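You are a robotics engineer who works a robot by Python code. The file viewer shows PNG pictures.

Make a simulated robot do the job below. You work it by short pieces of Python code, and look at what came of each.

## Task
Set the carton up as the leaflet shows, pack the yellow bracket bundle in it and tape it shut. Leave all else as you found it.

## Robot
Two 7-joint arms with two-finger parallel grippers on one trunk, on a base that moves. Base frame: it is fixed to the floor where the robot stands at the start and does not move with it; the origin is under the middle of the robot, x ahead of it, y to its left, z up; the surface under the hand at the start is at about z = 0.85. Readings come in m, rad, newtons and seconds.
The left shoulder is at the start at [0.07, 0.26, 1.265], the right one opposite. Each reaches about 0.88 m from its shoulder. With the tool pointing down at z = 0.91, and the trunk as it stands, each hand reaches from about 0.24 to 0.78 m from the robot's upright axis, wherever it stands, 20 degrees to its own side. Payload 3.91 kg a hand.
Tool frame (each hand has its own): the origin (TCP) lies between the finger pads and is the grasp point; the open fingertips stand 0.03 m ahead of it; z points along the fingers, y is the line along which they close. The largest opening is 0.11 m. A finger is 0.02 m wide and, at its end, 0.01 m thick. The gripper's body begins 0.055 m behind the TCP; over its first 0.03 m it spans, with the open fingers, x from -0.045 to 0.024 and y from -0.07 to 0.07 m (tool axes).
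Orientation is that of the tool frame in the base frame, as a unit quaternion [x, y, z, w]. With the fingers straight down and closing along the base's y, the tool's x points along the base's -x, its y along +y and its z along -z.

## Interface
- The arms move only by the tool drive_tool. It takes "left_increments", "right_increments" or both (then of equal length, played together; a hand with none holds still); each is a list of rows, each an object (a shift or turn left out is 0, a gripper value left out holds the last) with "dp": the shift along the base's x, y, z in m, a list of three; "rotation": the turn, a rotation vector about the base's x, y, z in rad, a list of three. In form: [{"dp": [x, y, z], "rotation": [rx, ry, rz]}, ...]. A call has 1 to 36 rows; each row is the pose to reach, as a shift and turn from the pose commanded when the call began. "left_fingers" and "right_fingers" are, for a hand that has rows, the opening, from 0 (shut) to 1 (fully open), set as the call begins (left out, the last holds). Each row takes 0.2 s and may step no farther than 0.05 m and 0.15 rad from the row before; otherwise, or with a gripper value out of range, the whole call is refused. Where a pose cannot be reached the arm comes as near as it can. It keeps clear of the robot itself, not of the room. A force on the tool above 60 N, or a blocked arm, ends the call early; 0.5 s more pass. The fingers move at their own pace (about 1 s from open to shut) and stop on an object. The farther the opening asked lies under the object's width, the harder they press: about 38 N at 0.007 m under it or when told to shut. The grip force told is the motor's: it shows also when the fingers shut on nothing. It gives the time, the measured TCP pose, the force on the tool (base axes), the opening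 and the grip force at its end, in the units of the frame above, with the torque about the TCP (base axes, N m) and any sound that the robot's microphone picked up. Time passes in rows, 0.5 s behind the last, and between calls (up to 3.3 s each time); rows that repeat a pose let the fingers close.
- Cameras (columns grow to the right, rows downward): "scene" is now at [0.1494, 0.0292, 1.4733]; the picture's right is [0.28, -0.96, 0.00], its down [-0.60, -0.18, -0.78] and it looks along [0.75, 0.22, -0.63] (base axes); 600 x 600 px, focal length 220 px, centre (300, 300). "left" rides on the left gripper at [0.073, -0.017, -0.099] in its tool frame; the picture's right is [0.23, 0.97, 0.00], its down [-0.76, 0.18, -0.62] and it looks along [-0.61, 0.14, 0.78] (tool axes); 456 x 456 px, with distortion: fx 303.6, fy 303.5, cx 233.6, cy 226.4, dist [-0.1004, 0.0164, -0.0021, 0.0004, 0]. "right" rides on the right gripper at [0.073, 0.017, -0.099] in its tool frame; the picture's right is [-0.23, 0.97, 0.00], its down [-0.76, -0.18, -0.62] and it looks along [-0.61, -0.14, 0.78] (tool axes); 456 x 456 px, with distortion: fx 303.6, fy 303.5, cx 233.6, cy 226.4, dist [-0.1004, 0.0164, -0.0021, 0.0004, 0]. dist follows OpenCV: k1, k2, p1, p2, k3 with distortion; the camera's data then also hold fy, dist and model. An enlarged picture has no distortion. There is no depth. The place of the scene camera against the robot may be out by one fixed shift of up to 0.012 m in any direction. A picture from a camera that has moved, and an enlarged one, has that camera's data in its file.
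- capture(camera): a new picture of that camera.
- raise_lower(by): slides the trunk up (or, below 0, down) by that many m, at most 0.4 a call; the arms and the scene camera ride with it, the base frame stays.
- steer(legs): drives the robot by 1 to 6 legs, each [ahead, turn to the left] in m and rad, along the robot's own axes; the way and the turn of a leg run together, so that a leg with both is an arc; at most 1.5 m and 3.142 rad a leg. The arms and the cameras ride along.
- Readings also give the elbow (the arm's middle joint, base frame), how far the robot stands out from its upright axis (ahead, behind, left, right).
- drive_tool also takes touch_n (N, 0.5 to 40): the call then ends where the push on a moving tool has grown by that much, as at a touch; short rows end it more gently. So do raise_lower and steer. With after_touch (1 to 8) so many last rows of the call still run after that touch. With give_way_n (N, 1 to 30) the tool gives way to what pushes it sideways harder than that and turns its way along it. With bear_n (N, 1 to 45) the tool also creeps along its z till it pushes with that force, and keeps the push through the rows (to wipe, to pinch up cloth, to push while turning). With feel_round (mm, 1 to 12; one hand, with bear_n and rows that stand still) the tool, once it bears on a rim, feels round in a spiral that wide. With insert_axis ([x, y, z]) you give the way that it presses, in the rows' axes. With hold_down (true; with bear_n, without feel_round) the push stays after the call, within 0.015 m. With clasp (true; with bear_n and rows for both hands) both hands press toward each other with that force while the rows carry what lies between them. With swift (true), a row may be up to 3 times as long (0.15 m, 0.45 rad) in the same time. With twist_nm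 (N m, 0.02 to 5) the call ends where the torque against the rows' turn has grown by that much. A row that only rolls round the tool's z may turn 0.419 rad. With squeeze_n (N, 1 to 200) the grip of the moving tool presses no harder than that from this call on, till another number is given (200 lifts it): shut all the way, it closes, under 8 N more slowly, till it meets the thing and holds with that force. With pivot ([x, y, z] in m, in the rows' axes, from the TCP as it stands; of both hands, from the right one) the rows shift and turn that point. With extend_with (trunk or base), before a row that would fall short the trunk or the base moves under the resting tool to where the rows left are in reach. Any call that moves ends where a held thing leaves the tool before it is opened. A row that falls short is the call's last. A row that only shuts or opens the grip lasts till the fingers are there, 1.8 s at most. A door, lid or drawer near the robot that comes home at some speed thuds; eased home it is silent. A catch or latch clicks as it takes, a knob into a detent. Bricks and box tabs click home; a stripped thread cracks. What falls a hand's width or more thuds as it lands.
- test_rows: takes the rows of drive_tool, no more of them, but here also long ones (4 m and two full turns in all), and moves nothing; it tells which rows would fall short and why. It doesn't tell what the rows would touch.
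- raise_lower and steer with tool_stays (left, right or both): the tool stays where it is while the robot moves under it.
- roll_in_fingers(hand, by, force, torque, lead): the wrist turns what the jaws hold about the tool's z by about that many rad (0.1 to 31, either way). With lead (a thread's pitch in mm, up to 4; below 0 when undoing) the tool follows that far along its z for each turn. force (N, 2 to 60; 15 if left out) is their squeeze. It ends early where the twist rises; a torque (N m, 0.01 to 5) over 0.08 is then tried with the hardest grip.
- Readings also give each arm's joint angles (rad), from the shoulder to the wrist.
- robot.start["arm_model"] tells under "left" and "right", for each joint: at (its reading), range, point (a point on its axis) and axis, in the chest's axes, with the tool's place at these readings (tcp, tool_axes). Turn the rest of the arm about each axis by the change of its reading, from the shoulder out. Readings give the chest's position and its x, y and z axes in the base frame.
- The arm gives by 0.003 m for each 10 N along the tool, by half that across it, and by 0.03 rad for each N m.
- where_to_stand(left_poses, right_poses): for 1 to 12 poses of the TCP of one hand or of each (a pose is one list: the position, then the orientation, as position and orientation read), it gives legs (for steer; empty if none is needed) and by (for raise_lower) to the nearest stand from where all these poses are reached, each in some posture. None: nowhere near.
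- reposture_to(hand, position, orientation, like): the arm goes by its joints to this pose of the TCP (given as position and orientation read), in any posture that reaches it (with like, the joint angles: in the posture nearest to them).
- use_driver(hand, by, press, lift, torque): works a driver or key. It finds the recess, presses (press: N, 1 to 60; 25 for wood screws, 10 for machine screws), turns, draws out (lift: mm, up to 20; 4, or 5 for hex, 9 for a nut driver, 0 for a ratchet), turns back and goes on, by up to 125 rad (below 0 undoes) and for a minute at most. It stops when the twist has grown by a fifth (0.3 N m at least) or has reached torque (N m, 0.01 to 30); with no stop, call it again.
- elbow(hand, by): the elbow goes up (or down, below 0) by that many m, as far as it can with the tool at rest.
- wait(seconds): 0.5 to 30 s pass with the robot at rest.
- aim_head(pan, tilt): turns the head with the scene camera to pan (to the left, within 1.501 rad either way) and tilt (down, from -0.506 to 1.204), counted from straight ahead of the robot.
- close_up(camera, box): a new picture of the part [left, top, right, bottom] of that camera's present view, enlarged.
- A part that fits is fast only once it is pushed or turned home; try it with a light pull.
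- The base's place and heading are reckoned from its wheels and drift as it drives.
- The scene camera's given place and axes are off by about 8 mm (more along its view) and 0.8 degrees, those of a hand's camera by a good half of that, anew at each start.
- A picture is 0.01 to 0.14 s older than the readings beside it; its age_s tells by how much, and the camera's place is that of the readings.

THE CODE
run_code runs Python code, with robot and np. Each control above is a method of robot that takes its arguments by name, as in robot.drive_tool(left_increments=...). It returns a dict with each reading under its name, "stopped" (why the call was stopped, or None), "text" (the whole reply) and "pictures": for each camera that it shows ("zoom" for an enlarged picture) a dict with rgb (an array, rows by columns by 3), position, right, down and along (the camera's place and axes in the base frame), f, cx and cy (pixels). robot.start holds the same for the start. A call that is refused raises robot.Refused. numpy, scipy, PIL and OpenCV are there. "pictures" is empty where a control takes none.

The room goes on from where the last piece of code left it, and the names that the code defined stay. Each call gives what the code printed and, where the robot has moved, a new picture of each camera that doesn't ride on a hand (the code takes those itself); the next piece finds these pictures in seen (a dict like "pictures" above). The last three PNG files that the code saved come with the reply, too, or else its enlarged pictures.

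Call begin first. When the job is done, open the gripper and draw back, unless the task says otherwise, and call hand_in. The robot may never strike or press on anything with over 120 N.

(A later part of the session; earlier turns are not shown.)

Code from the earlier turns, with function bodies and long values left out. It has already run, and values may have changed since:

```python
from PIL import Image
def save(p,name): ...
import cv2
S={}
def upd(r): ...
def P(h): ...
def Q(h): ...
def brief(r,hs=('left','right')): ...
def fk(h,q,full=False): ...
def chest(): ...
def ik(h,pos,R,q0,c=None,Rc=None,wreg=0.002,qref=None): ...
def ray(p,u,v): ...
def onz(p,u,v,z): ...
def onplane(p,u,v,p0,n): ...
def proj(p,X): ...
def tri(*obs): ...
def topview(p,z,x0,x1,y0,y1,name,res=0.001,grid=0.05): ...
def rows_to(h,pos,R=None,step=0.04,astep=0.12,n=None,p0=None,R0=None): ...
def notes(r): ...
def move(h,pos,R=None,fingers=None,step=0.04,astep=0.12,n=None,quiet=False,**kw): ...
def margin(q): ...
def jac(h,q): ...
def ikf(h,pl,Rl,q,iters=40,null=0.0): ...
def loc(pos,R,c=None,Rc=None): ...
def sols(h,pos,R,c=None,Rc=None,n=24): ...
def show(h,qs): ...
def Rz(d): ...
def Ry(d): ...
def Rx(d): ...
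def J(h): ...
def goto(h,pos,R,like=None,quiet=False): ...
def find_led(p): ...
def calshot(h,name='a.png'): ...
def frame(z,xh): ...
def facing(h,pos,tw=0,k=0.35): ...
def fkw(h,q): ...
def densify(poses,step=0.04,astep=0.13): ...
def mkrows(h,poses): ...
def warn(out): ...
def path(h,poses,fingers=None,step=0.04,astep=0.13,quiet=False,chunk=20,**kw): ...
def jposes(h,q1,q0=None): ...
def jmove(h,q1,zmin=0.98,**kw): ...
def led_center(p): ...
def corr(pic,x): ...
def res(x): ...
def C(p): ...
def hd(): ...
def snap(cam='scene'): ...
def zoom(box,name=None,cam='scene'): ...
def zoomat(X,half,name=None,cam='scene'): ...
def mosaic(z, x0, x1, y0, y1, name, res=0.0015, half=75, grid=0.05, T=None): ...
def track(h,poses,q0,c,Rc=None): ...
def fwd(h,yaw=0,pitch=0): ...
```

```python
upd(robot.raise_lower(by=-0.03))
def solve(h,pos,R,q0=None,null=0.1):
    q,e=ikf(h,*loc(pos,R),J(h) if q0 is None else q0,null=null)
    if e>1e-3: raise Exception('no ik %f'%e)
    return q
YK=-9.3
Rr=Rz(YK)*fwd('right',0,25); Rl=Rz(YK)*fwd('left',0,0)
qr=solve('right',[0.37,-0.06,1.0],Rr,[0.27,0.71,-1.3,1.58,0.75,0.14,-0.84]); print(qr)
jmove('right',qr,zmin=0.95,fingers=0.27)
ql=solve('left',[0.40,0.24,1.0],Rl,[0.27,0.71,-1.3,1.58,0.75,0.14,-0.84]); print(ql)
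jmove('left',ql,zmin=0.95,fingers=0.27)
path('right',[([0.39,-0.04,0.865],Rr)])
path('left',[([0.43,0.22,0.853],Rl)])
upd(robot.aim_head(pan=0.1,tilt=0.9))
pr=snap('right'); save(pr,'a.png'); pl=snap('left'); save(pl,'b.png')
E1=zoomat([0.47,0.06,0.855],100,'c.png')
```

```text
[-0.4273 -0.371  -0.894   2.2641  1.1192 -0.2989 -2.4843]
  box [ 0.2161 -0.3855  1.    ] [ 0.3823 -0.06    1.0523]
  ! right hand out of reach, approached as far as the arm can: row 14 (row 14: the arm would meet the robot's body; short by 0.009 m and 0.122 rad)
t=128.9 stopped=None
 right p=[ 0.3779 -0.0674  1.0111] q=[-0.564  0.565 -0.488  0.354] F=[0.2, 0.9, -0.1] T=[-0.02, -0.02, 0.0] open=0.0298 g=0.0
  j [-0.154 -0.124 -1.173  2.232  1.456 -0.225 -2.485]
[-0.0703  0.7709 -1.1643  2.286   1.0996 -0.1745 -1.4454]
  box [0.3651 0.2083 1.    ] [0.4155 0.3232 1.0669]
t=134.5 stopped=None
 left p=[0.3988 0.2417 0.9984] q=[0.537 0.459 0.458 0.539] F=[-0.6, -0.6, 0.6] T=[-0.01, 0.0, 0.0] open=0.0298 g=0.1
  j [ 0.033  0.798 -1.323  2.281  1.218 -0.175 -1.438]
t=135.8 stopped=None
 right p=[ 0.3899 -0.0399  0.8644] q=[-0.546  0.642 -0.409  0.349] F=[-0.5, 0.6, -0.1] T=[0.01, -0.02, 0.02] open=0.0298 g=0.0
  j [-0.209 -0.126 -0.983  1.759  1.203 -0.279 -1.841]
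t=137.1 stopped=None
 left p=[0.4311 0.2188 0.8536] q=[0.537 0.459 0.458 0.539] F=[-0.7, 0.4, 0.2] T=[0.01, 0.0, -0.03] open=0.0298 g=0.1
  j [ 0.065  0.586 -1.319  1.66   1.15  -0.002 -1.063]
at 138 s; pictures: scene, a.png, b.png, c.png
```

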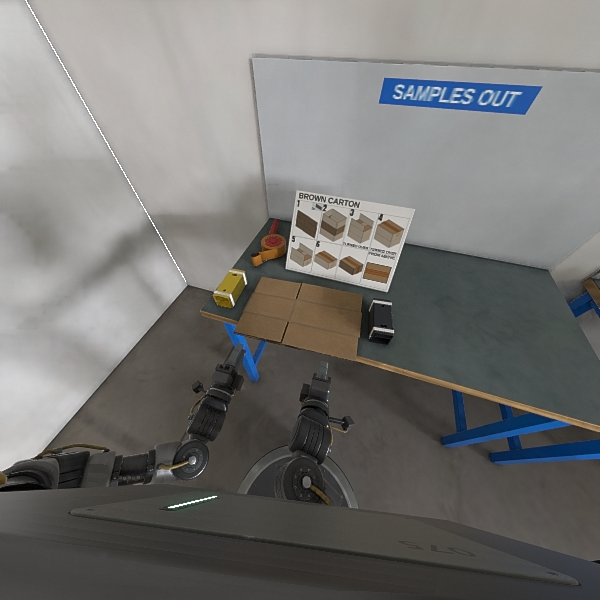

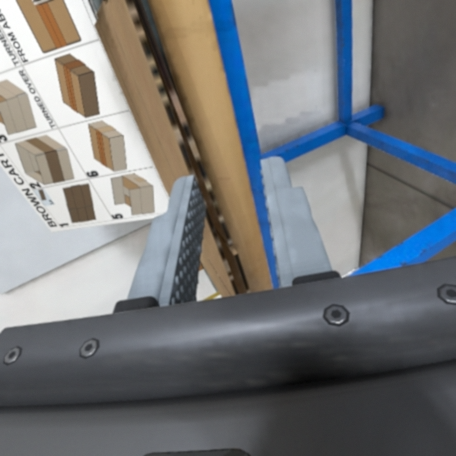

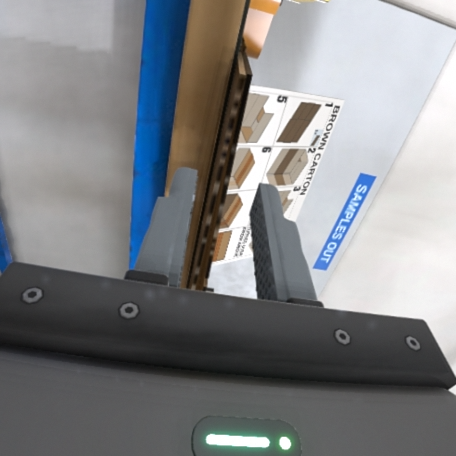

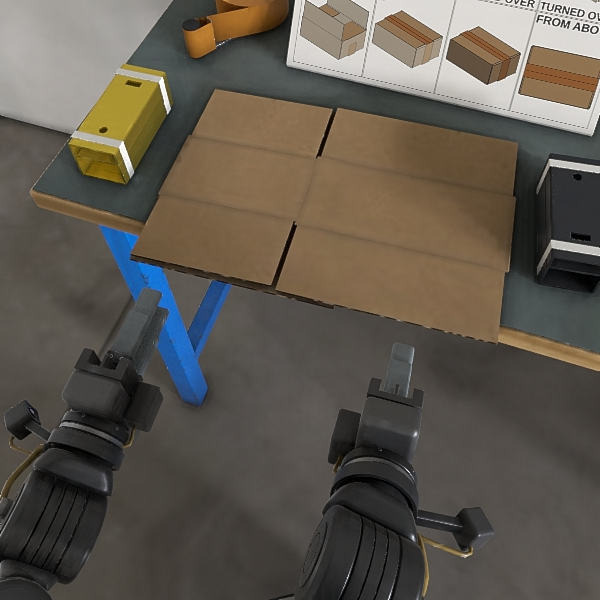

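```python
def base(): return np.array(S['robot x, y, heading'])
def wrap(a): return (a+np.pi)%(2*np.pi)-np.pi
def steer(legs,**kw):
    r=upd(robot.steer(legs=[[float(a),float(b)] for a,b in legs],**kw)); warn(r); print('base',base(),np.degrees(base()[2]),'stopped',r['stopped'],'out',S['stands out']); return r
def drive_via(tx,ty,th,back=0.15,final=0.12,**kw):
    # back up, cross over, turn to heading th (deg), then go straight in
    x,y,h=base(); th=np.radians(th); legs=[]
    if back>0: legs.append([-back,0]); x-=back*np.cos(h); y-=back*np.sin(h)
    wx,wy=tx-final*np.cos(th),ty-final*np.sin(th)
    d=np.hypot(wx-x,wy-y); a=np.arctan2(wy-y,wx-x)
    if abs(wrap(a-h))>np.pi/2: a=wrap(a+np.pi); d=-d
    if abs(d)>0.005: legs+=[[0,wrap(a-h)],[d,0]]; h=a
    legs.append([0,wrap(th-h)])
    if final>0: legs.append([final,0])
    print(np.round(legs,3)); return steer(legs,**kw)
drive_via(-0.036,0.141,-9.3,back=0.12,final=0.17)
brief(S)
upd(robot.aim_head(pan=0.0,tilt=0.85))
E1=zoomat([0.5,0.06,0.855],100,'c.png')
```

```text
[[-0.12   0.   ]
 [ 0.    -1.122]
 [-0.187  0.   ]
 [ 0.     0.955]
 [ 0.17   0.   ]]
base [-0.0356  0.1429 -0.172 ] -9.854874076250159 stopped None out [0.46, 0.284, 0.521, 0.324]
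t=147.7 stopped=None
 left p=[0.4235 0.2857 0.8537] q=[0.577 0.412 0.41  0.574] F=[1.0, 0.4, 0.6] T=[-0.02, 0.01, -0.01] open=0.0298 g=0.1
 right p=[0.3388 0.0377 0.8653] q=[-0.489  0.687 -0.437  0.313] F=[-0.5, 0.2, -0.5] T=[-0.01, 0.01, -0.01] open=0.0298 g=0.1
at 149 s; pictures: scene, c.png
```

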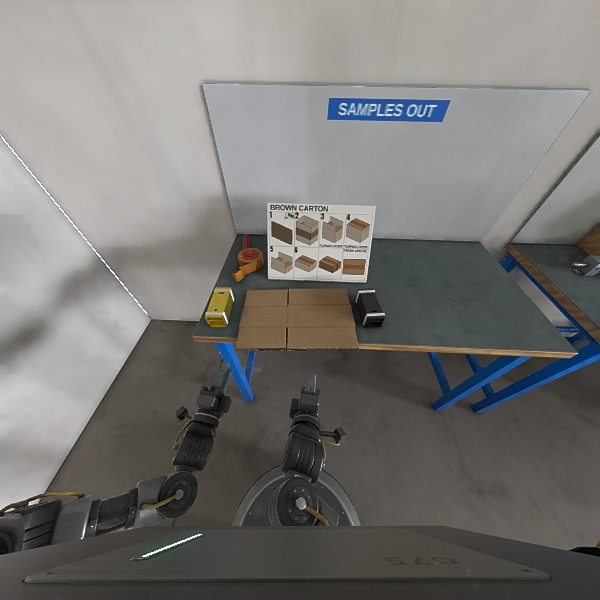

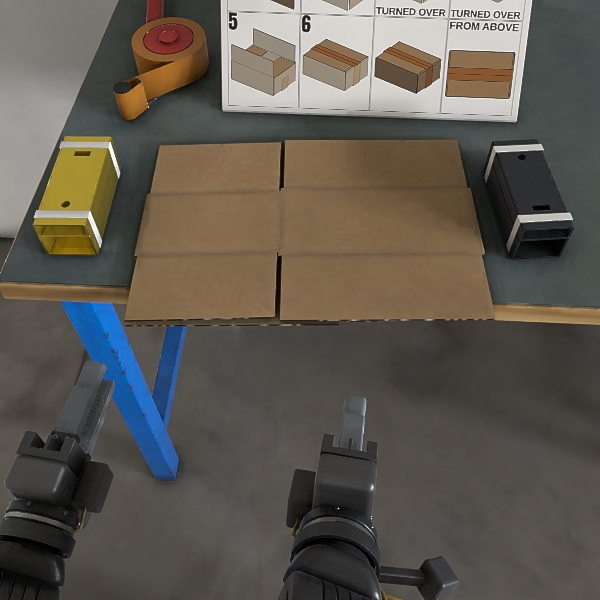

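```python
Ea=zoomat([0.50,0.17,0.855],50,'a.png')
Eb=zoomat([0.465,-0.04,0.855],50,'b.png')
Ec=zoomat([0.60,0.06,0.855],68,'c.png')
```

```text
at 149 s; pictures: a.png, b.png, c.png
```

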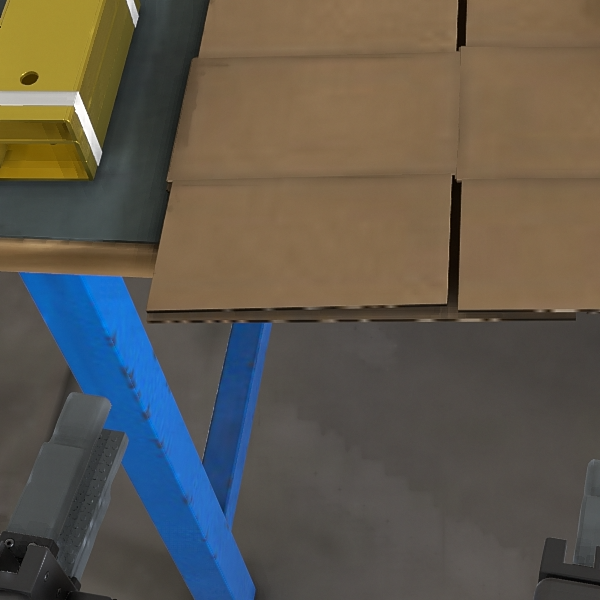

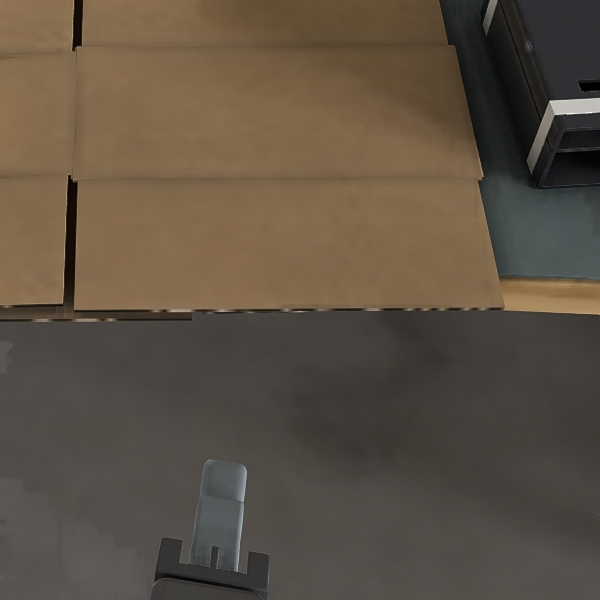

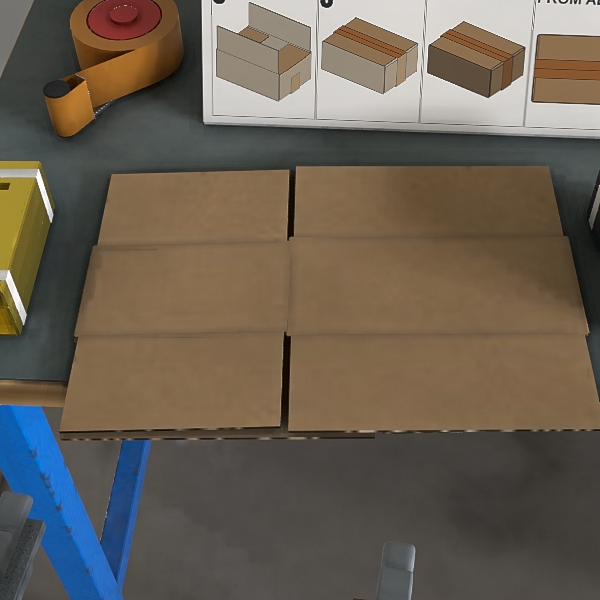

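```python
class Fr:
    def __init__(s,o,yaw): s.o=np.array([o[0],o[1],0.]); s.yaw=yaw; s.R=Rz(yaw)
    def w(s,p): return s.R.apply(np.array(p,float))+s.o
    def l(s,p): return s.R.inv().apply(np.array(p,float)-s.o)
a=onz(Ea,147,320,0.853); b=onz(Ea,577,318,0.853)
print('bottom long',a,b,np.linalg.norm(a-b),np.degrees(np.arctan2(*(a-b)[:2])))
c_=onz(Eb,74,309,0.8625); d=onz(Eb,504,307,0.8625)
print('top long',c_,d,np.linalg.norm(c_-d),np.degrees(np.arctan2(*(c_-d)[:2])))
K=Fr(a,-np.degrees(np.arctan2(*(a-d)[:2])))
print(K.yaw)
for nm,p,u,v,z in [('top short L',Ea,147,311,.8575),('top short R',Ea,447,303,.8625),('top long L',Eb,74,309,.8625),('top long R',Eb,504,307,.8625),('bot long R',Ea,577,318,.853),('wall L front',Ea,167,180,.8575),('wall L back',Ea,192,58,.8575),('crease front',Ea,457,178,.8625),('crease back',Ea,461,48,.8625),('wall R front',Eb,483,178,.8625),('wall R back',Eb,454,45,.8625),('back L',Ec,111,174,.8575),('back slot L',Ec,289,170,.8625),('back slot R',Ec,296,167,.8625),('back R',Ec,549,166,.8625),('table edge L',Ea,150,243,.85),('table edge R',Eb,505,278,.85)]:
    print(nm,K.l(onz(p,u,v,z)))
# check against the finger tips
for h,p in(('right',Eb),('left',Ea)):
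    w=S[h+'_opening']/2; s_=-1 if h=='right' else 1
    print(h,proj(p,[P(h)+Q(h).apply([x,s_*(w+t),0.03]) for x in(-0.01,0.01) for t in (0,0.01)]))
```

```text
bottom long [0.5054 0.254  0.853 ] [0.4679 0.0227 0.853 ] 0.2342870141515278 9.207798655560904
top long [0.4788 0.0866 0.8625] [ 0.4414 -0.1443  0.8625] 0.233914520076305 9.20012099599015
-9.131706596020303
top short L [ 0.003  -0.0004  0.8575]
top short R [ 0.004  -0.1634  0.8625]
top long L [ 0.0003 -0.1695  0.8625]
top long R [ 0.     -0.4034  0.8625]
bot long R [-0.0003 -0.2343  0.853 ]
wall L front [0.089  0.0036 0.8575]
wall L back [0.1826 0.0039 0.8575]
crease front [ 0.0862 -0.1667  0.8625]
crease back [ 0.1862 -0.1667  0.8625]
wall R front [ 0.085  -0.4074  0.8625]
wall R back [ 0.188  -0.4075  0.8625]
back L [0.2688 0.0008 0.8575]
back slot L [ 0.2688 -0.1634  0.8625]
back slot R [ 0.2727 -0.1697  0.8625]
back R [ 0.2737 -0.4045  0.8625]
table edge L [0.0507 0.0081 0.85  ]
table edge R [ 0.0254 -0.4115  0.85  ]
right [[202.9106 474.8436]
 [204.858  458.9722]
 [243.2252 481.3131]
 [245.4259 465.4351]]
left [[113.479  407.0498]
 [108.9759 398.0062]
 [ 75.8595 401.048 ]
 [ 70.9492 391.964 ]]
at 149 s; pictures: none, as the robot has not moved
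```

```python
def tcp_for(R,tip,off): return np.array(tip)-R.apply(off)
Rr=K.R*fwd('right',0,25)
wr=S['right_opening']/2
offr=np.array([0,wr,0.03])
path('right',[(tcp_for(Rr,K.w([-0.04,-0.28,0.857]),offr),Rr)],quiet=True)
path('right',[(tcp_for(Rr,K.w([-0.005,-0.28,0.857]),offr),Rr)],step=0.01)
def tip(h,off): return P(h)+Q(h).apply(off)
print(K.l(tip('right',offr)))
def handzoom(h,X,half,name,rot=True):
    p=zoomat(X,half,None,h); save(p,name); return p
handzoom('right',tip('right',offr),50,'a.png')
zoomat(tip('right',offr),50,'b.png');
```

```text
t=150.9 stopped=None
 right p=[ 0.4367 -0.0186  0.8825] q=[-0.548  0.641 -0.409  0.349] F=[0.4, 0.1, 0.7] T=[0.0, -0.02, -0.03] open=0.0298 g=0.1
  j [ 0.005  0.045 -0.859  1.803  0.925 -0.59  -1.726]
[-0.0037 -0.28    0.8563]
at 151 s; pictures: scene, a.png, b.png
```

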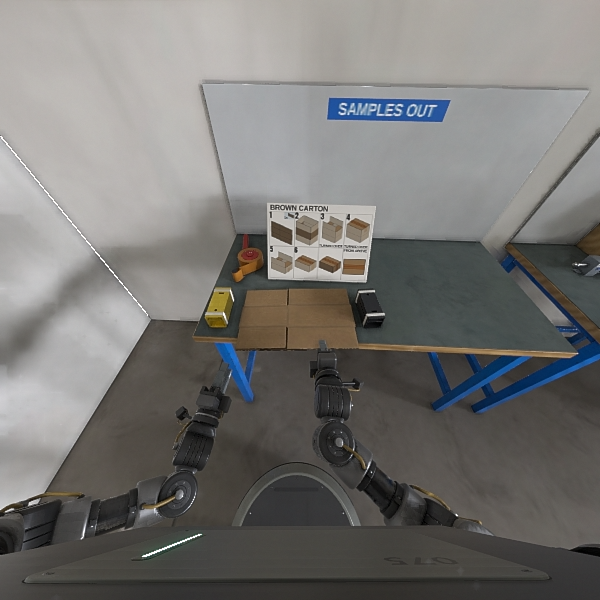

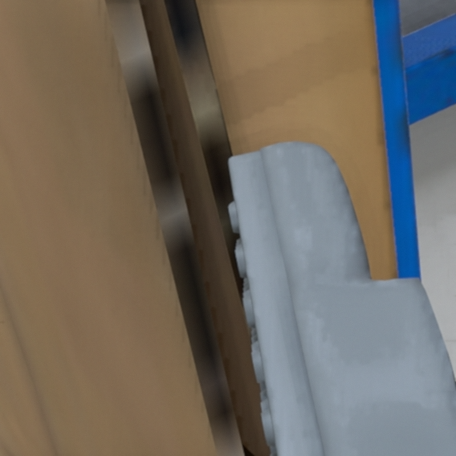

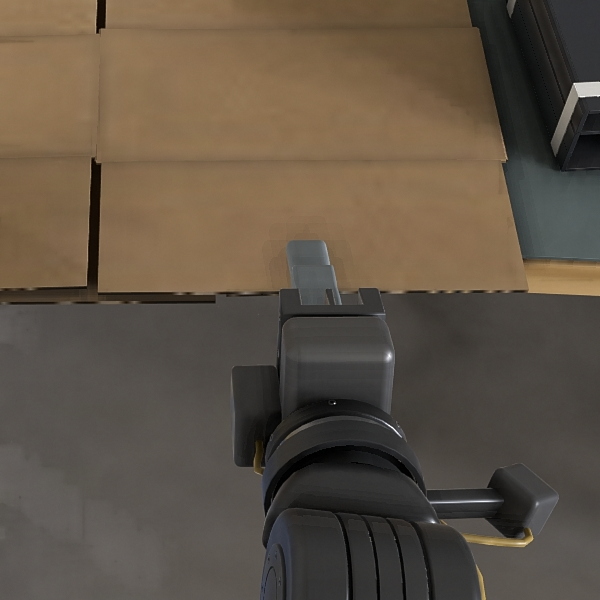

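```python
Rl2=K.R*fwd('left',-65,0)
path('left',[(K.w([-0.075,-0.10,0.84]),Rl2)],fingers=0.6)
pl=snap('left'); save(pl,'a.png'); print(K.l(pl['position']))
zl=handzoom('left',tip('right',offr),38,'b.png'); print(proj(zl,tip('right',offr)))
```

```text
t=153.0 stopped=None
 left p=[0.4155 0.1684 0.8404] q=[0.701 0.099 0.099 0.699] F=[-0.5, -0.4, 0.5] T=[-0.03, 0.01, -0.03] open=0.0655 g=0.1
  j [ 0.48   0.653 -1.56   1.449  0.447  0.508 -0.815]
[-0.0517  0.0217  0.8235]
[[229.7862 237.858 ]]
at 153 s; pictures: scene, a.png, b.png
```

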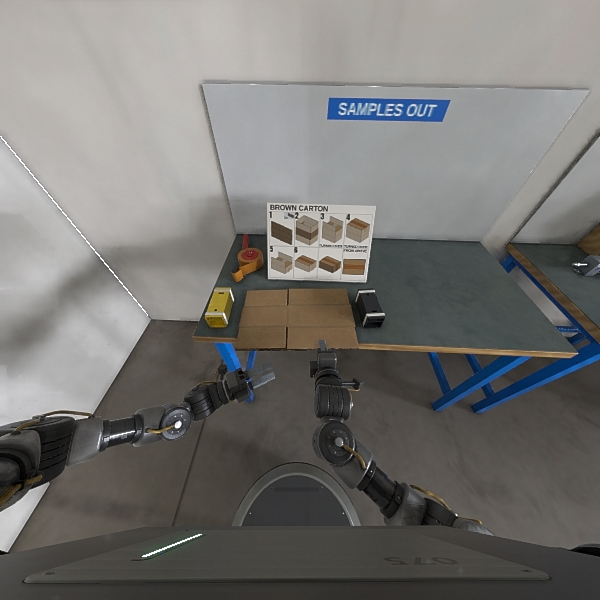

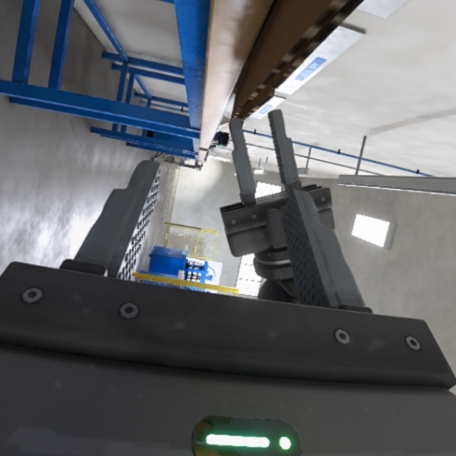

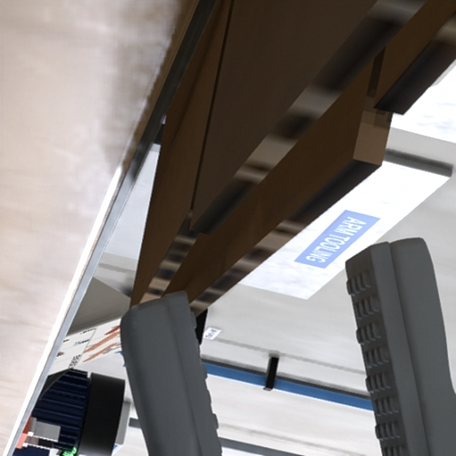

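```python
path('left',[(K.w([-0.075,-0.10,0.8745]),Rl2)])
zl=handzoom('left',tip('right',offr),38,'b.png'); print(proj(zl,tip('right',offr)),zl['f'],K.l(zl['position']))
```

```text
t=153.8 stopped=None
 left p=[0.4151 0.1657 0.8756] q=[0.701 0.095 0.095 0.7  ] F=[0.1, 0.2, 0.9] T=[0.0, -0.03, -0.01] open=0.0655 g=0.2
  j [ 0.539  0.71  -1.602  1.583  0.443  0.426 -0.81 ]
[[232.3411 234.9699]] 1720.3 [-0.0496  0.0207  0.8565]
at 154 s; pictures: scene, b.png
```

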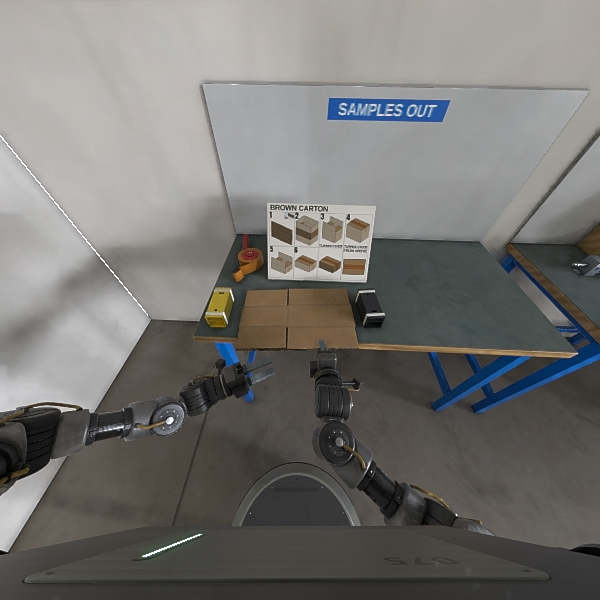

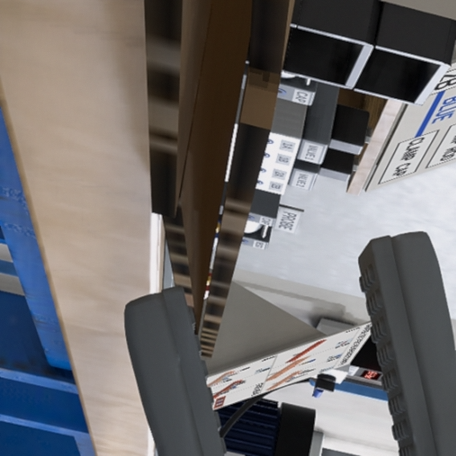

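```python
def rel(h,dp=(0,0,0),rv=(0,0,0),n=None,step=0.01,astep=0.1,fingers=None,quiet=False,hold=0,**kw):
    dp=np.array(dp,float); rv=np.array(rv,float)
    if n is None: n=max(1,int(np.ceil(max(np.linalg.norm(dp)/step,np.linalg.norm(rv)/astep)-1e-9)))
    rows=[{'dp':list(map(float,dp*i/n)),'rotation':list(map(float,rv*i/n))} for i in range(1,n+1)]
    rows+= [rows[-1]]*hold
    a={h+'_increments':rows}
    if fingers is not None: a[h+'_fingers']=fingers
    out=upd(robot.drive_tool(**a,**kw)); out['bad']=warn(out)
    if not quiet: brief(out,[h])
    return out
rel('right',[0,0,0.0033],quiet=True)
rel('right',K.R.apply([0.0085,0,0]),step=0.003); print(K.l(tip('right',offr)))
zl=handzoom('left',tip('right',offr),38,'a.png')
rel('right',[0,0,0.013],step=0.003); print(K.l(tip('right',offr)))
zl=handzoom('left',tip('right',offr),38,'b.png')
handzoom('right',tip('right',offr),60,'c.png');
```

```text
t=155.3 stopped=None
 right p=[ 0.4439 -0.0205  0.8851] q=[-0.548  0.641 -0.409  0.349] F=[-0.4, -0.2, -1.1] T=[0.02, -0.03, 0.03] open=0.0301 g=0.1
[ 0.0038 -0.2807  0.8589]
t=156.8 stopped=None
 right p=[ 0.4442 -0.0203  0.897 ] q=[-0.548  0.641 -0.409  0.349] F=[0.3, 0.3, 0.0] T=[0.0, 0.0, 0.01] open=0.0301 g=0.6
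[ 0.004  -0.2805  0.8708]
at 157 s; pictures: scene, a.png, b.png, c.png
```

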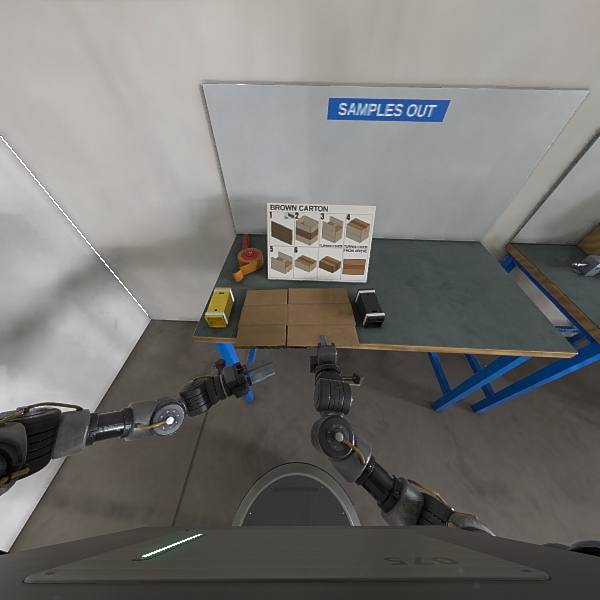

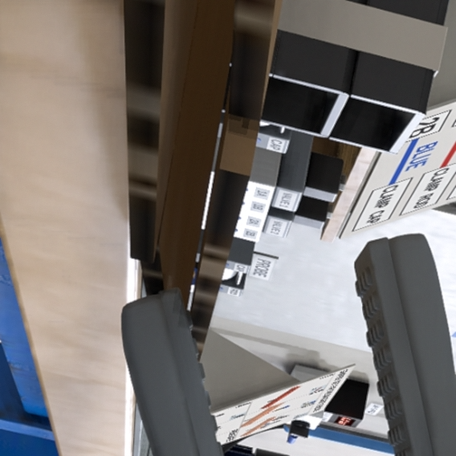

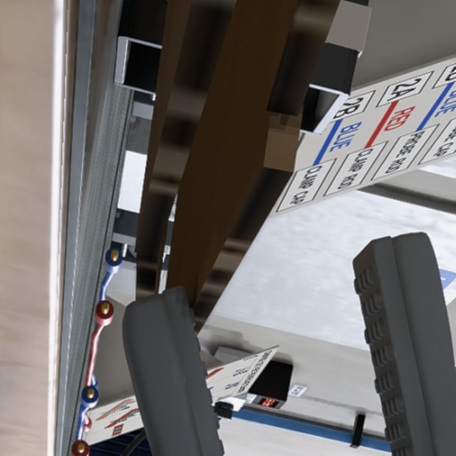

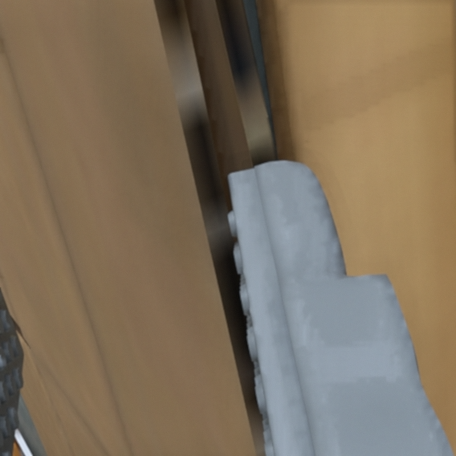

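```python
rel('right',[0,0,-0.0095],step=0.003); print(K.l(tip('right',offr)))
Rl=K.R*fwd('left',0,-20)
path('left',[(K.w([-0.11,-0.08,0.85]),K.R*fwd('left',-30,-10))],fingers=0.27,quiet=True)
offl=np.array([0,0.015,0.03])
path('left',[(tcp_for(Rl,K.w([-0.04,-0.115,0.8575]),offl),Rl)],quiet=True)
path('left',[(tcp_for(Rl,K.w([-0.004,-0.115,0.8575]),offl),Rl)],step=0.008)
print(K.l(tip('left',offl)))
handzoom('left',tip('left',offl),50,'a.png')
pr=snap('right'); save(pr,'b.png'); print(proj(pr,tip('left',offl)))
Ed=zoomat(K.w([0,-0.18,0.855]),50,'c.png')
```

```text
t=158.0 stopped=None
 right p=[ 0.4457 -0.0199  0.8882] q=[-0.548  0.641 -0.409  0.349] F=[-0.4, -0.1, -0.2] T=[-0.01, 0.04, 0.02] open=0.0301 g=0.5
[ 0.0054 -0.2798  0.862 ]
  ! left hand out of reach, approached as far as the arm can: row 5 (row 5: the arm would meet the robot's body; short by 0.005 m and 0.0 rad)
t=162.2 stopped=None
 left p=[0.4537 0.146  0.834 ] q=[0.436 0.373 0.53  0.624] F=[0.5, 0.6, -0.5] T=[0.0, 0.01, -0.02] open=0.0299 g=0.0
  j [ 0.101 -0.136 -0.878  0.77   1.218  0.679 -0.939]
[-0.0108 -0.1147  0.8583]
[[309.9625 360.7384]]
at 162 s; pictures: scene, a.png, b.png, c.png
```

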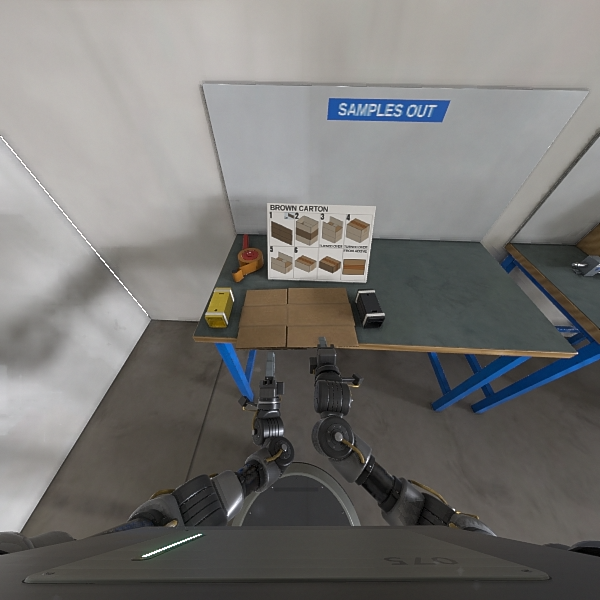

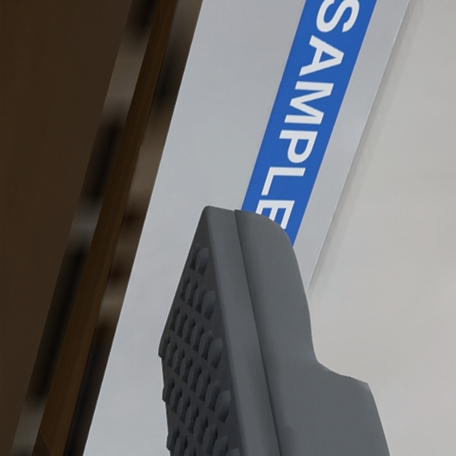

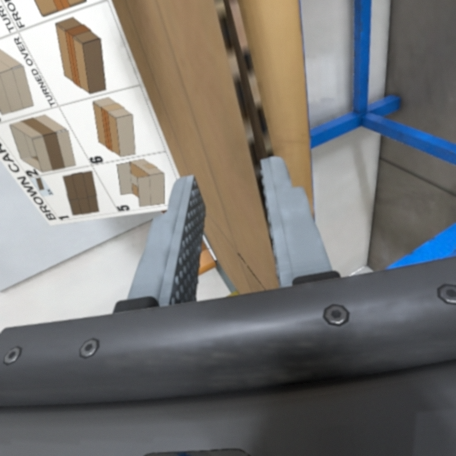

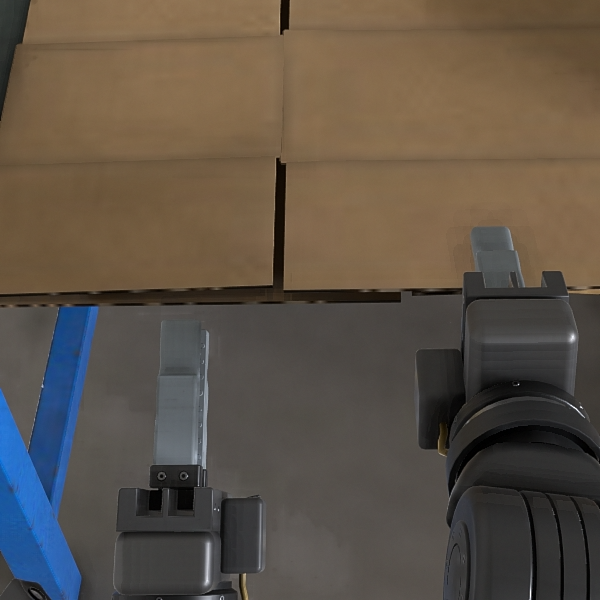

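```python
r=upd(robot.elbow(hand='left',by=0.03)); warn(r); print(J('left'),S['left_elbow'],K.l(tip('left',offl)))
print('edge now',K.l(onz(Ed,185,302,0.8545)),K.l(onz(Ed,400,299,0.8555)), 'tip',K.l(onz(Ed,181,321,0.8665)))
Rl=K.R*fwd('left',0,-15)
path('left',[(tcp_for(Rl,K.w([-0.006,-0.115,0.858]),offl),Rl)],step=0.008)
print(K.l(tip('left',offl)))
handzoom('left',tip('left',offl),50,'a.png')
Ed=zoomat(K.w([0,-0.18,0.855]),50,'c.png')
```

```text
! left hand out of reach, approached as far as the arm can: row 1
[ 0.101 -0.134 -0.878  0.771  1.218  0.677 -0.941] [0.1195, 0.304, 0.9497] [-0.0107 -0.1148  0.8582]
edge now [ 0.0026 -0.1152  0.8545] [ 0.0032 -0.2329  0.8555] tip [-0.0153 -0.1155  0.8665]
t=163.8 stopped=None
 left p=[0.4575 0.1451 0.8349] q=[0.465 0.394 0.517 0.602] F=[-0.3, -0.6, 0.3] T=[0.0, -0.02, 0.0] open=0.0299 g=0.1
  j [ 0.093 -0.049 -0.998  0.946  1.19   0.464 -1.045]
[-0.0049 -0.1152  0.8571]
at 164 s; pictures: scene, a.png, c.png
```

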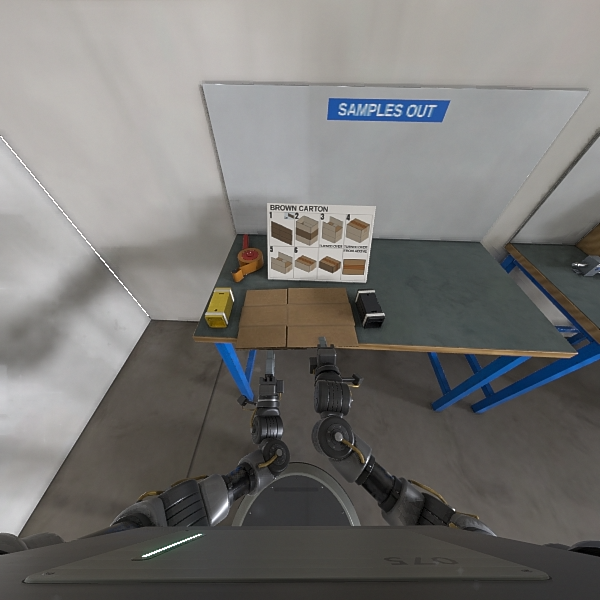

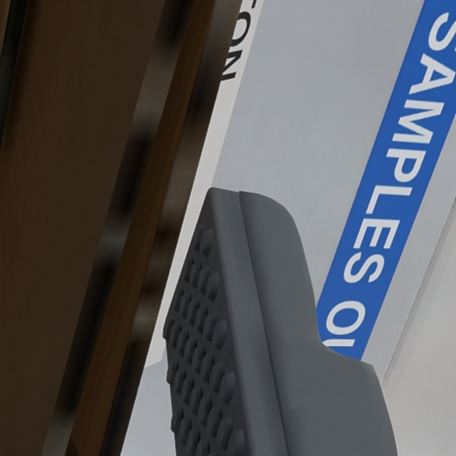

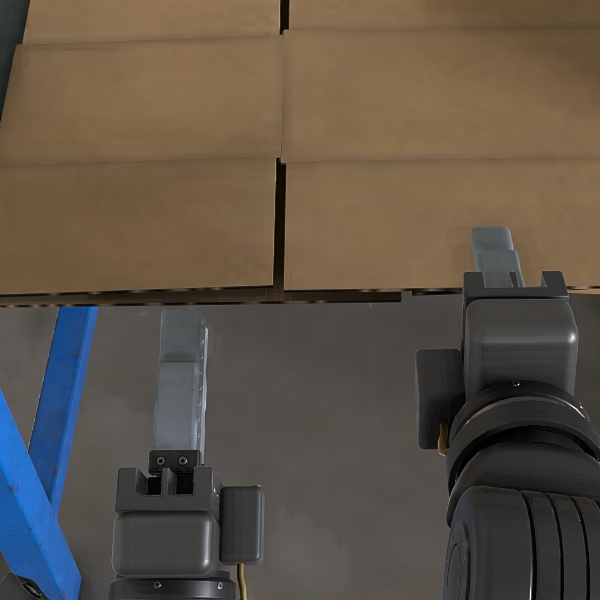

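```python
rel('left',K.R.apply([0.0115,0,-0.0013]),step=0.003); print(K.l(tip('left',offl)))
rel('left',K.R.apply([0.0005,0,-0.003]),step=0.003); print(K.l(tip('left',offl)))
handzoom('left',tip('left',offl),50,'a.png')
rel('right',K.R.apply([0.002,0,0.012]),step=0.002); print(K.l(tip('right',offr)))
handzoom('left',tip('left',offl),50,'b.png')
handzoom('right',tip('right',offr),60,'c.png');
```

```text
t=165.0 stopped=None
 left p=[0.4682 0.1453 0.8337] q=[0.464 0.393 0.517 0.602] F=[0.8, 0.0, 0.0] T=[0.0, -0.05, 0.0] open=0.0299 g=0.0
[ 0.0056 -0.1133  0.856 ]
t=165.8 stopped=None
 left p=[0.4681 0.1433 0.8324] q=[0.464 0.393 0.517 0.602] F=[-0.3, 0.2, 1.2] T=[-0.02, -0.04, 0.01] open=0.0299 g=0.5
[ 0.0058 -0.1153  0.8547]
t=167.4 stopped=None
 right p=[ 0.4458 -0.0212  0.8989] q=[-0.548  0.641 -0.409  0.349] F=[0.2, -0.2, -1.3] T=[0.02, 0.03, 0.04] open=0.0302 g=0.8
[ 0.0057 -0.2811  0.8727]
at 167 s; pictures: scene, a.png, b.png, c.png
```

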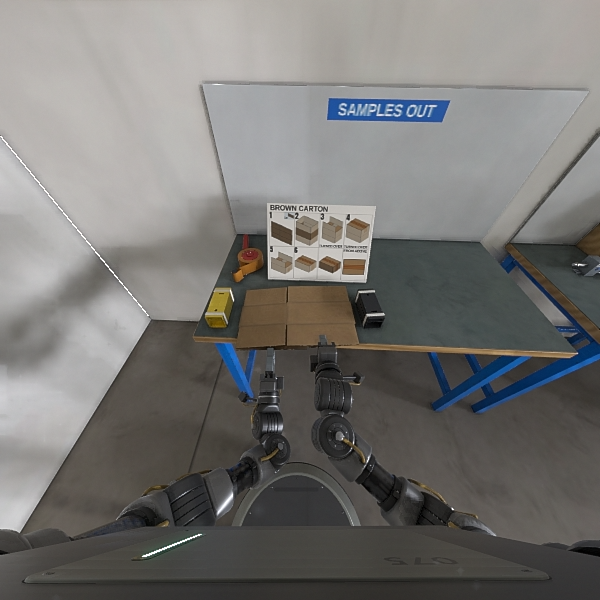

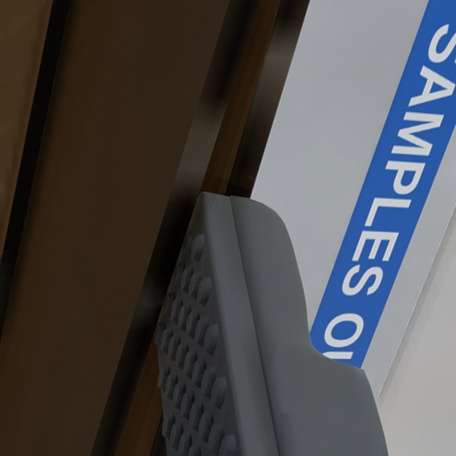

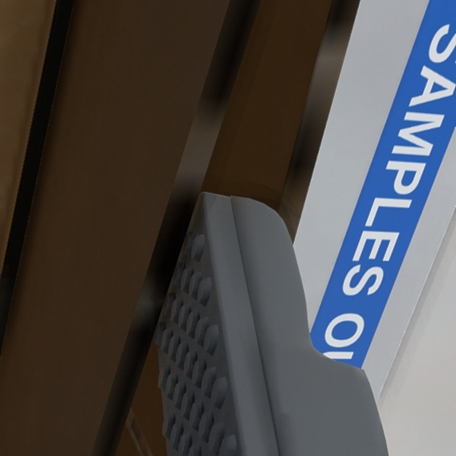

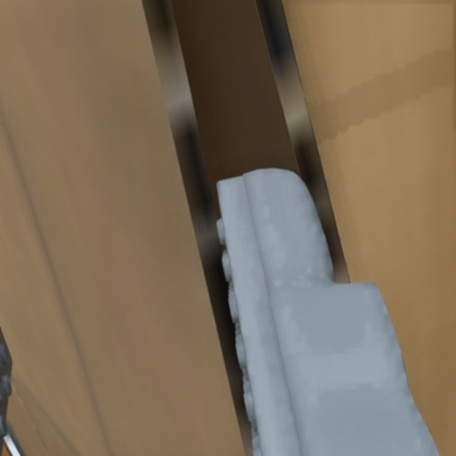

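```python
rel('left',Q('left').apply([0,0,0.005]),step=0.0025,quiet=True)
rel('right',Q('right').apply([0,0,0.004]),step=0.002,quiet=True)
rel('right',[0,0,0.006],step=0.002); print(K.l(tip('right',offr)),K.l(tip('left',offl)))
handzoom('left',tip('left',offl),50,'a.png')
handzoom('right',tip('right',offr),60,'b.png')
Ed=zoomat(K.w([0,-0.18,0.855]),50,'c.png')
```

```text
t=169.7 stopped=None
 right p=[ 0.4492 -0.0216  0.9054] q=[-0.547  0.641 -0.41   0.349] F=[0.0, -0.1, -0.4] T=[0.0, 0.01, -0.03] open=0.0303 g=0.1
[ 0.0092 -0.281   0.8793] [ 0.011  -0.1139  0.8552]
at 170 s; pictures: scene, a.png, b.png, c.png
```

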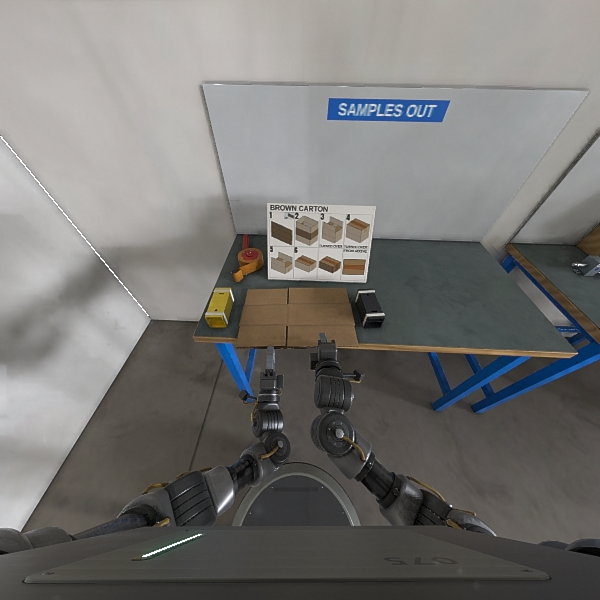

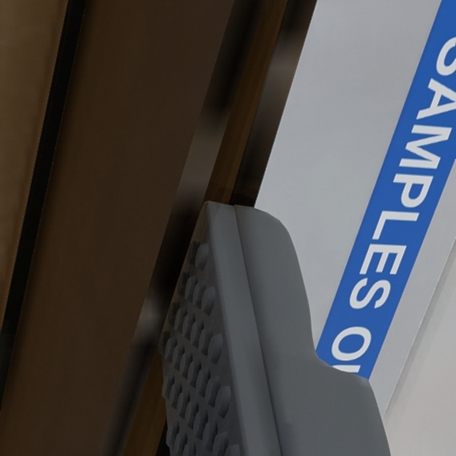

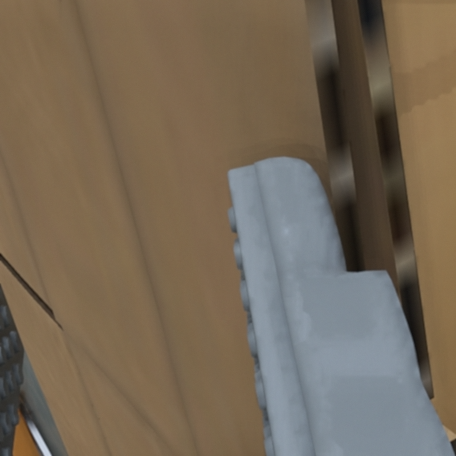

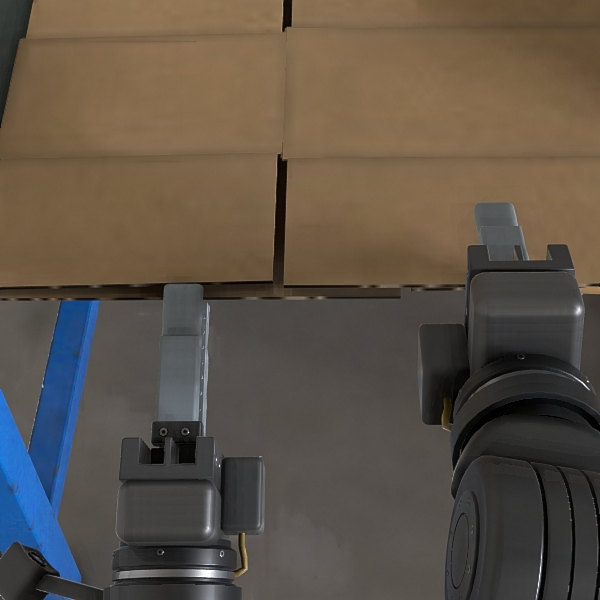

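```python
rel('right',K.R.apply([-0.02,0,0]),quiet=True)
rel('left',K.R.apply([0,0,0.002]),quiet=True)
rel('left',K.R.apply([-0.015,0,0.0]),quiet=True)
Rl=K.R*fwd('left',0,0)
path('left',[(K.w([-0.036,-0.115,0.8525]),Rl)],fingers=0.125)
Ed=zoomat(K.w([0,-0.18,0.855]),50,'c.png')
print(K.l(P('left')))
handzoom('left',tip('left',[0,0,0.03]),50,'a.png');
```

```text
t=173.2 stopped=None
 left p=[0.4516 0.145  0.8521] q=[0.538 0.46  0.46  0.537] F=[0.0, 0.3, 0.0] T=[-0.02, -0.01, -0.01] open=0.0138 g=0.0
  j [ 0.056  0.103 -1.091  1.407  1.096  0.017 -1.323]
[-0.0358 -0.1161  0.8521]
at 173 s; pictures: scene, c.png, a.png
```

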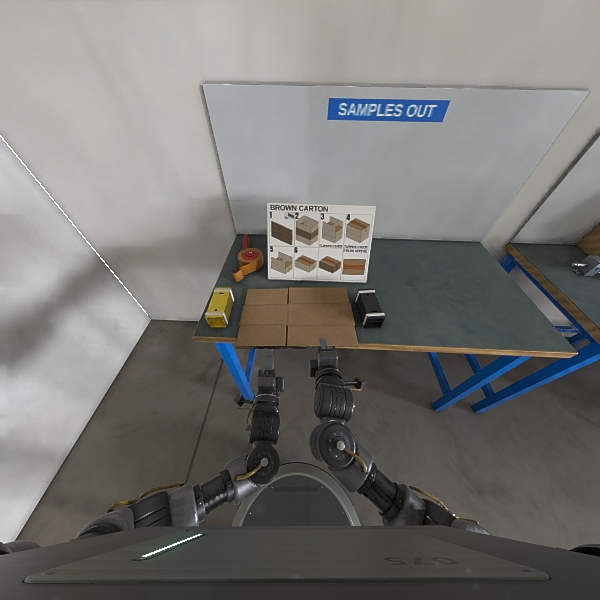

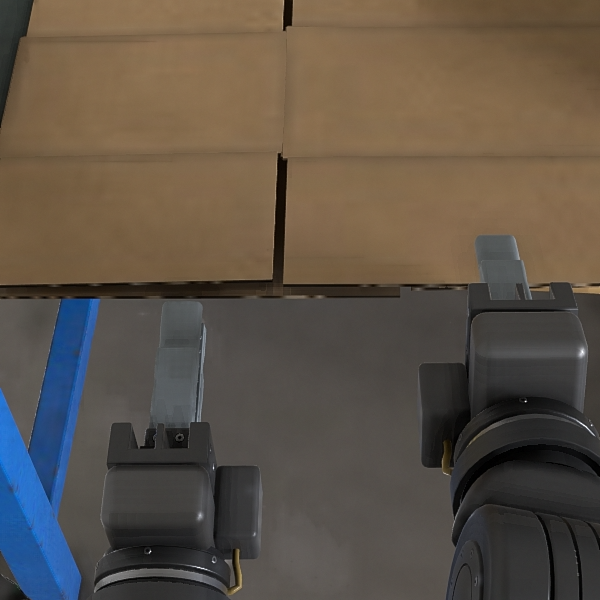

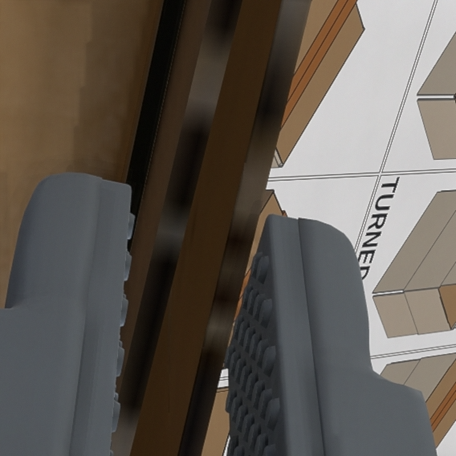

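```python
print(K.l(onz(Ed,185,296,0.8535)))
rel('left',K.R.apply([0.0168,0,0]),step=0.003); print(K.l(tip('left',[0,0,0.03])))
handzoom('left',tip('left',[0,0,0.03]),50,'a.png')
rel('left',fingers=0.0,hold=3)
handzoom('left',tip('left',[0,0,0.03]),50,'b.png')
Ed=zoomat(K.w([0,-0.18,0.855]),50,'c.png')
```

```text
[ 0.0066 -0.1147  0.8535]
t=174.8 stopped=None
 left p=[0.468  0.1411 0.8534] q=[0.537 0.46  0.46  0.538] F=[-1.1, -0.3, 0.6] T=[-0.01, 0.0, 0.01] open=0.0138 g=0.1
[ 0.011  -0.1172  0.8534]
t=176.0 stopped=None
 left p=[0.4684 0.1416 0.853 ] q=[0.537 0.46  0.46  0.537] F=[0.3, 1.0, 0.4] T=[0.05, 0.01, 0.04] open=0.0019 g=38.0
at 176 s; pictures: scene, a.png, b.png, c.png
```

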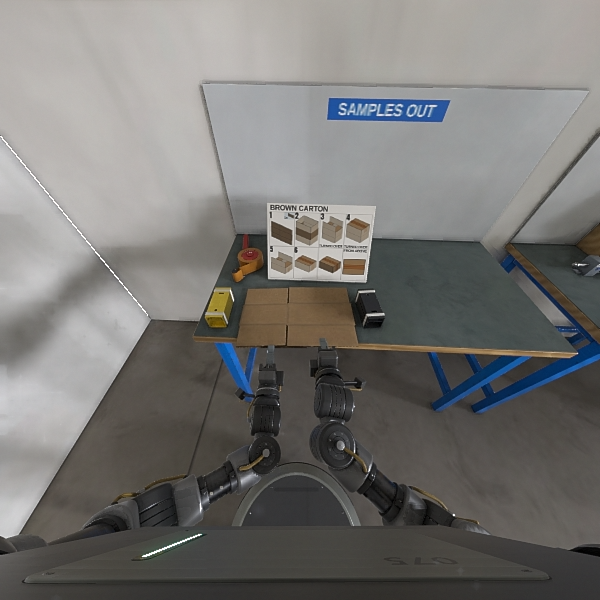

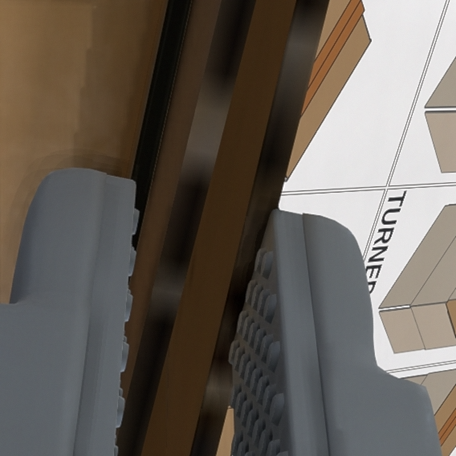

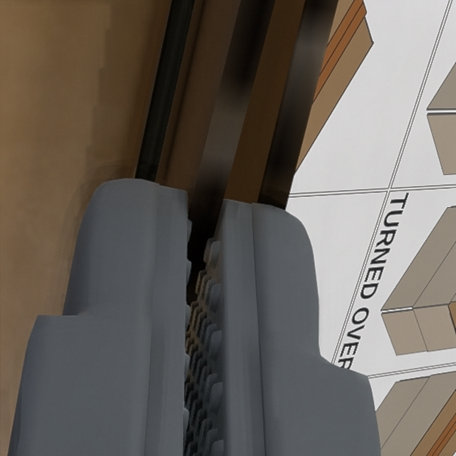

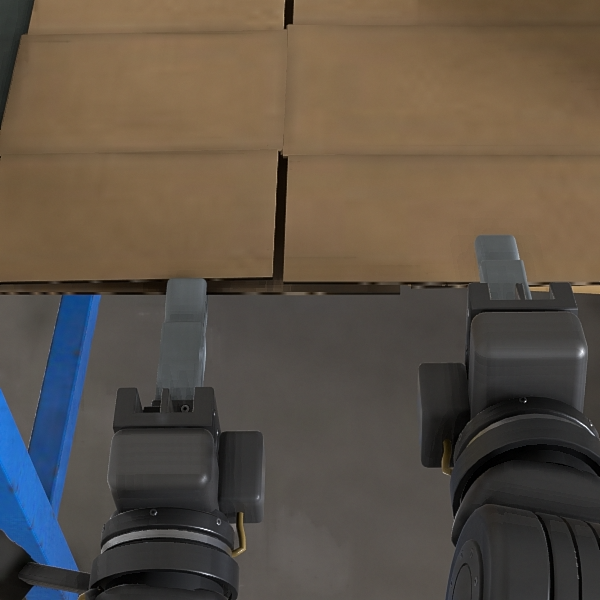

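```python
e=K.l(onz(Ed,450,282,0.864)); print(e)
ex=e[0]
path('right',[(tcp_for(Rr,K.w([-0.006,-0.275,0.8595]),offr),Rr)],step=0.008,quiet=True); print(K.l(tip('right',offr)))
d=np.array([ex+0.0058,-0.275,0.8595])-K.l(tip('right',offr))
rel('right',K.R.apply(d),step=0.003); print(K.l(tip('right',offr)))
handzoom('right',tip('right',offr),60,'a.png')
rel('right',K.R.apply([0.003,0,0.013]),step=0.002); print(K.l(tip('right',offr)))
handzoom('right',tip('right',offr),60,'b.png')
handzoom('left',tip('left',[0,0,0.03]),50,'c.png');
```

```text
[ 0.0083 -0.26    0.864 ]
[-0.0067 -0.2735  0.8599]
t=178.9 stopped=None
 right p=[ 0.4552 -0.0183  0.886 ] q=[-0.548  0.641 -0.409  0.349] F=[-3.0, 0.9, 0.3] T=[0.0, 0.05, -0.01] open=0.0303 g=0.4
[ 0.0146 -0.2767  0.8598]
t=180.7 stopped=None
 right p=[ 0.4571 -0.0174  0.8987] q=[-0.548  0.641 -0.409  0.349] F=[-1.9, 0.8, -0.3] T=[-0.01, 0.04, 0.03] open=0.0304 g=0.0
[ 0.0163 -0.2756  0.8725]
at 181 s; pictures: scene, a.png, b.png, c.png
```

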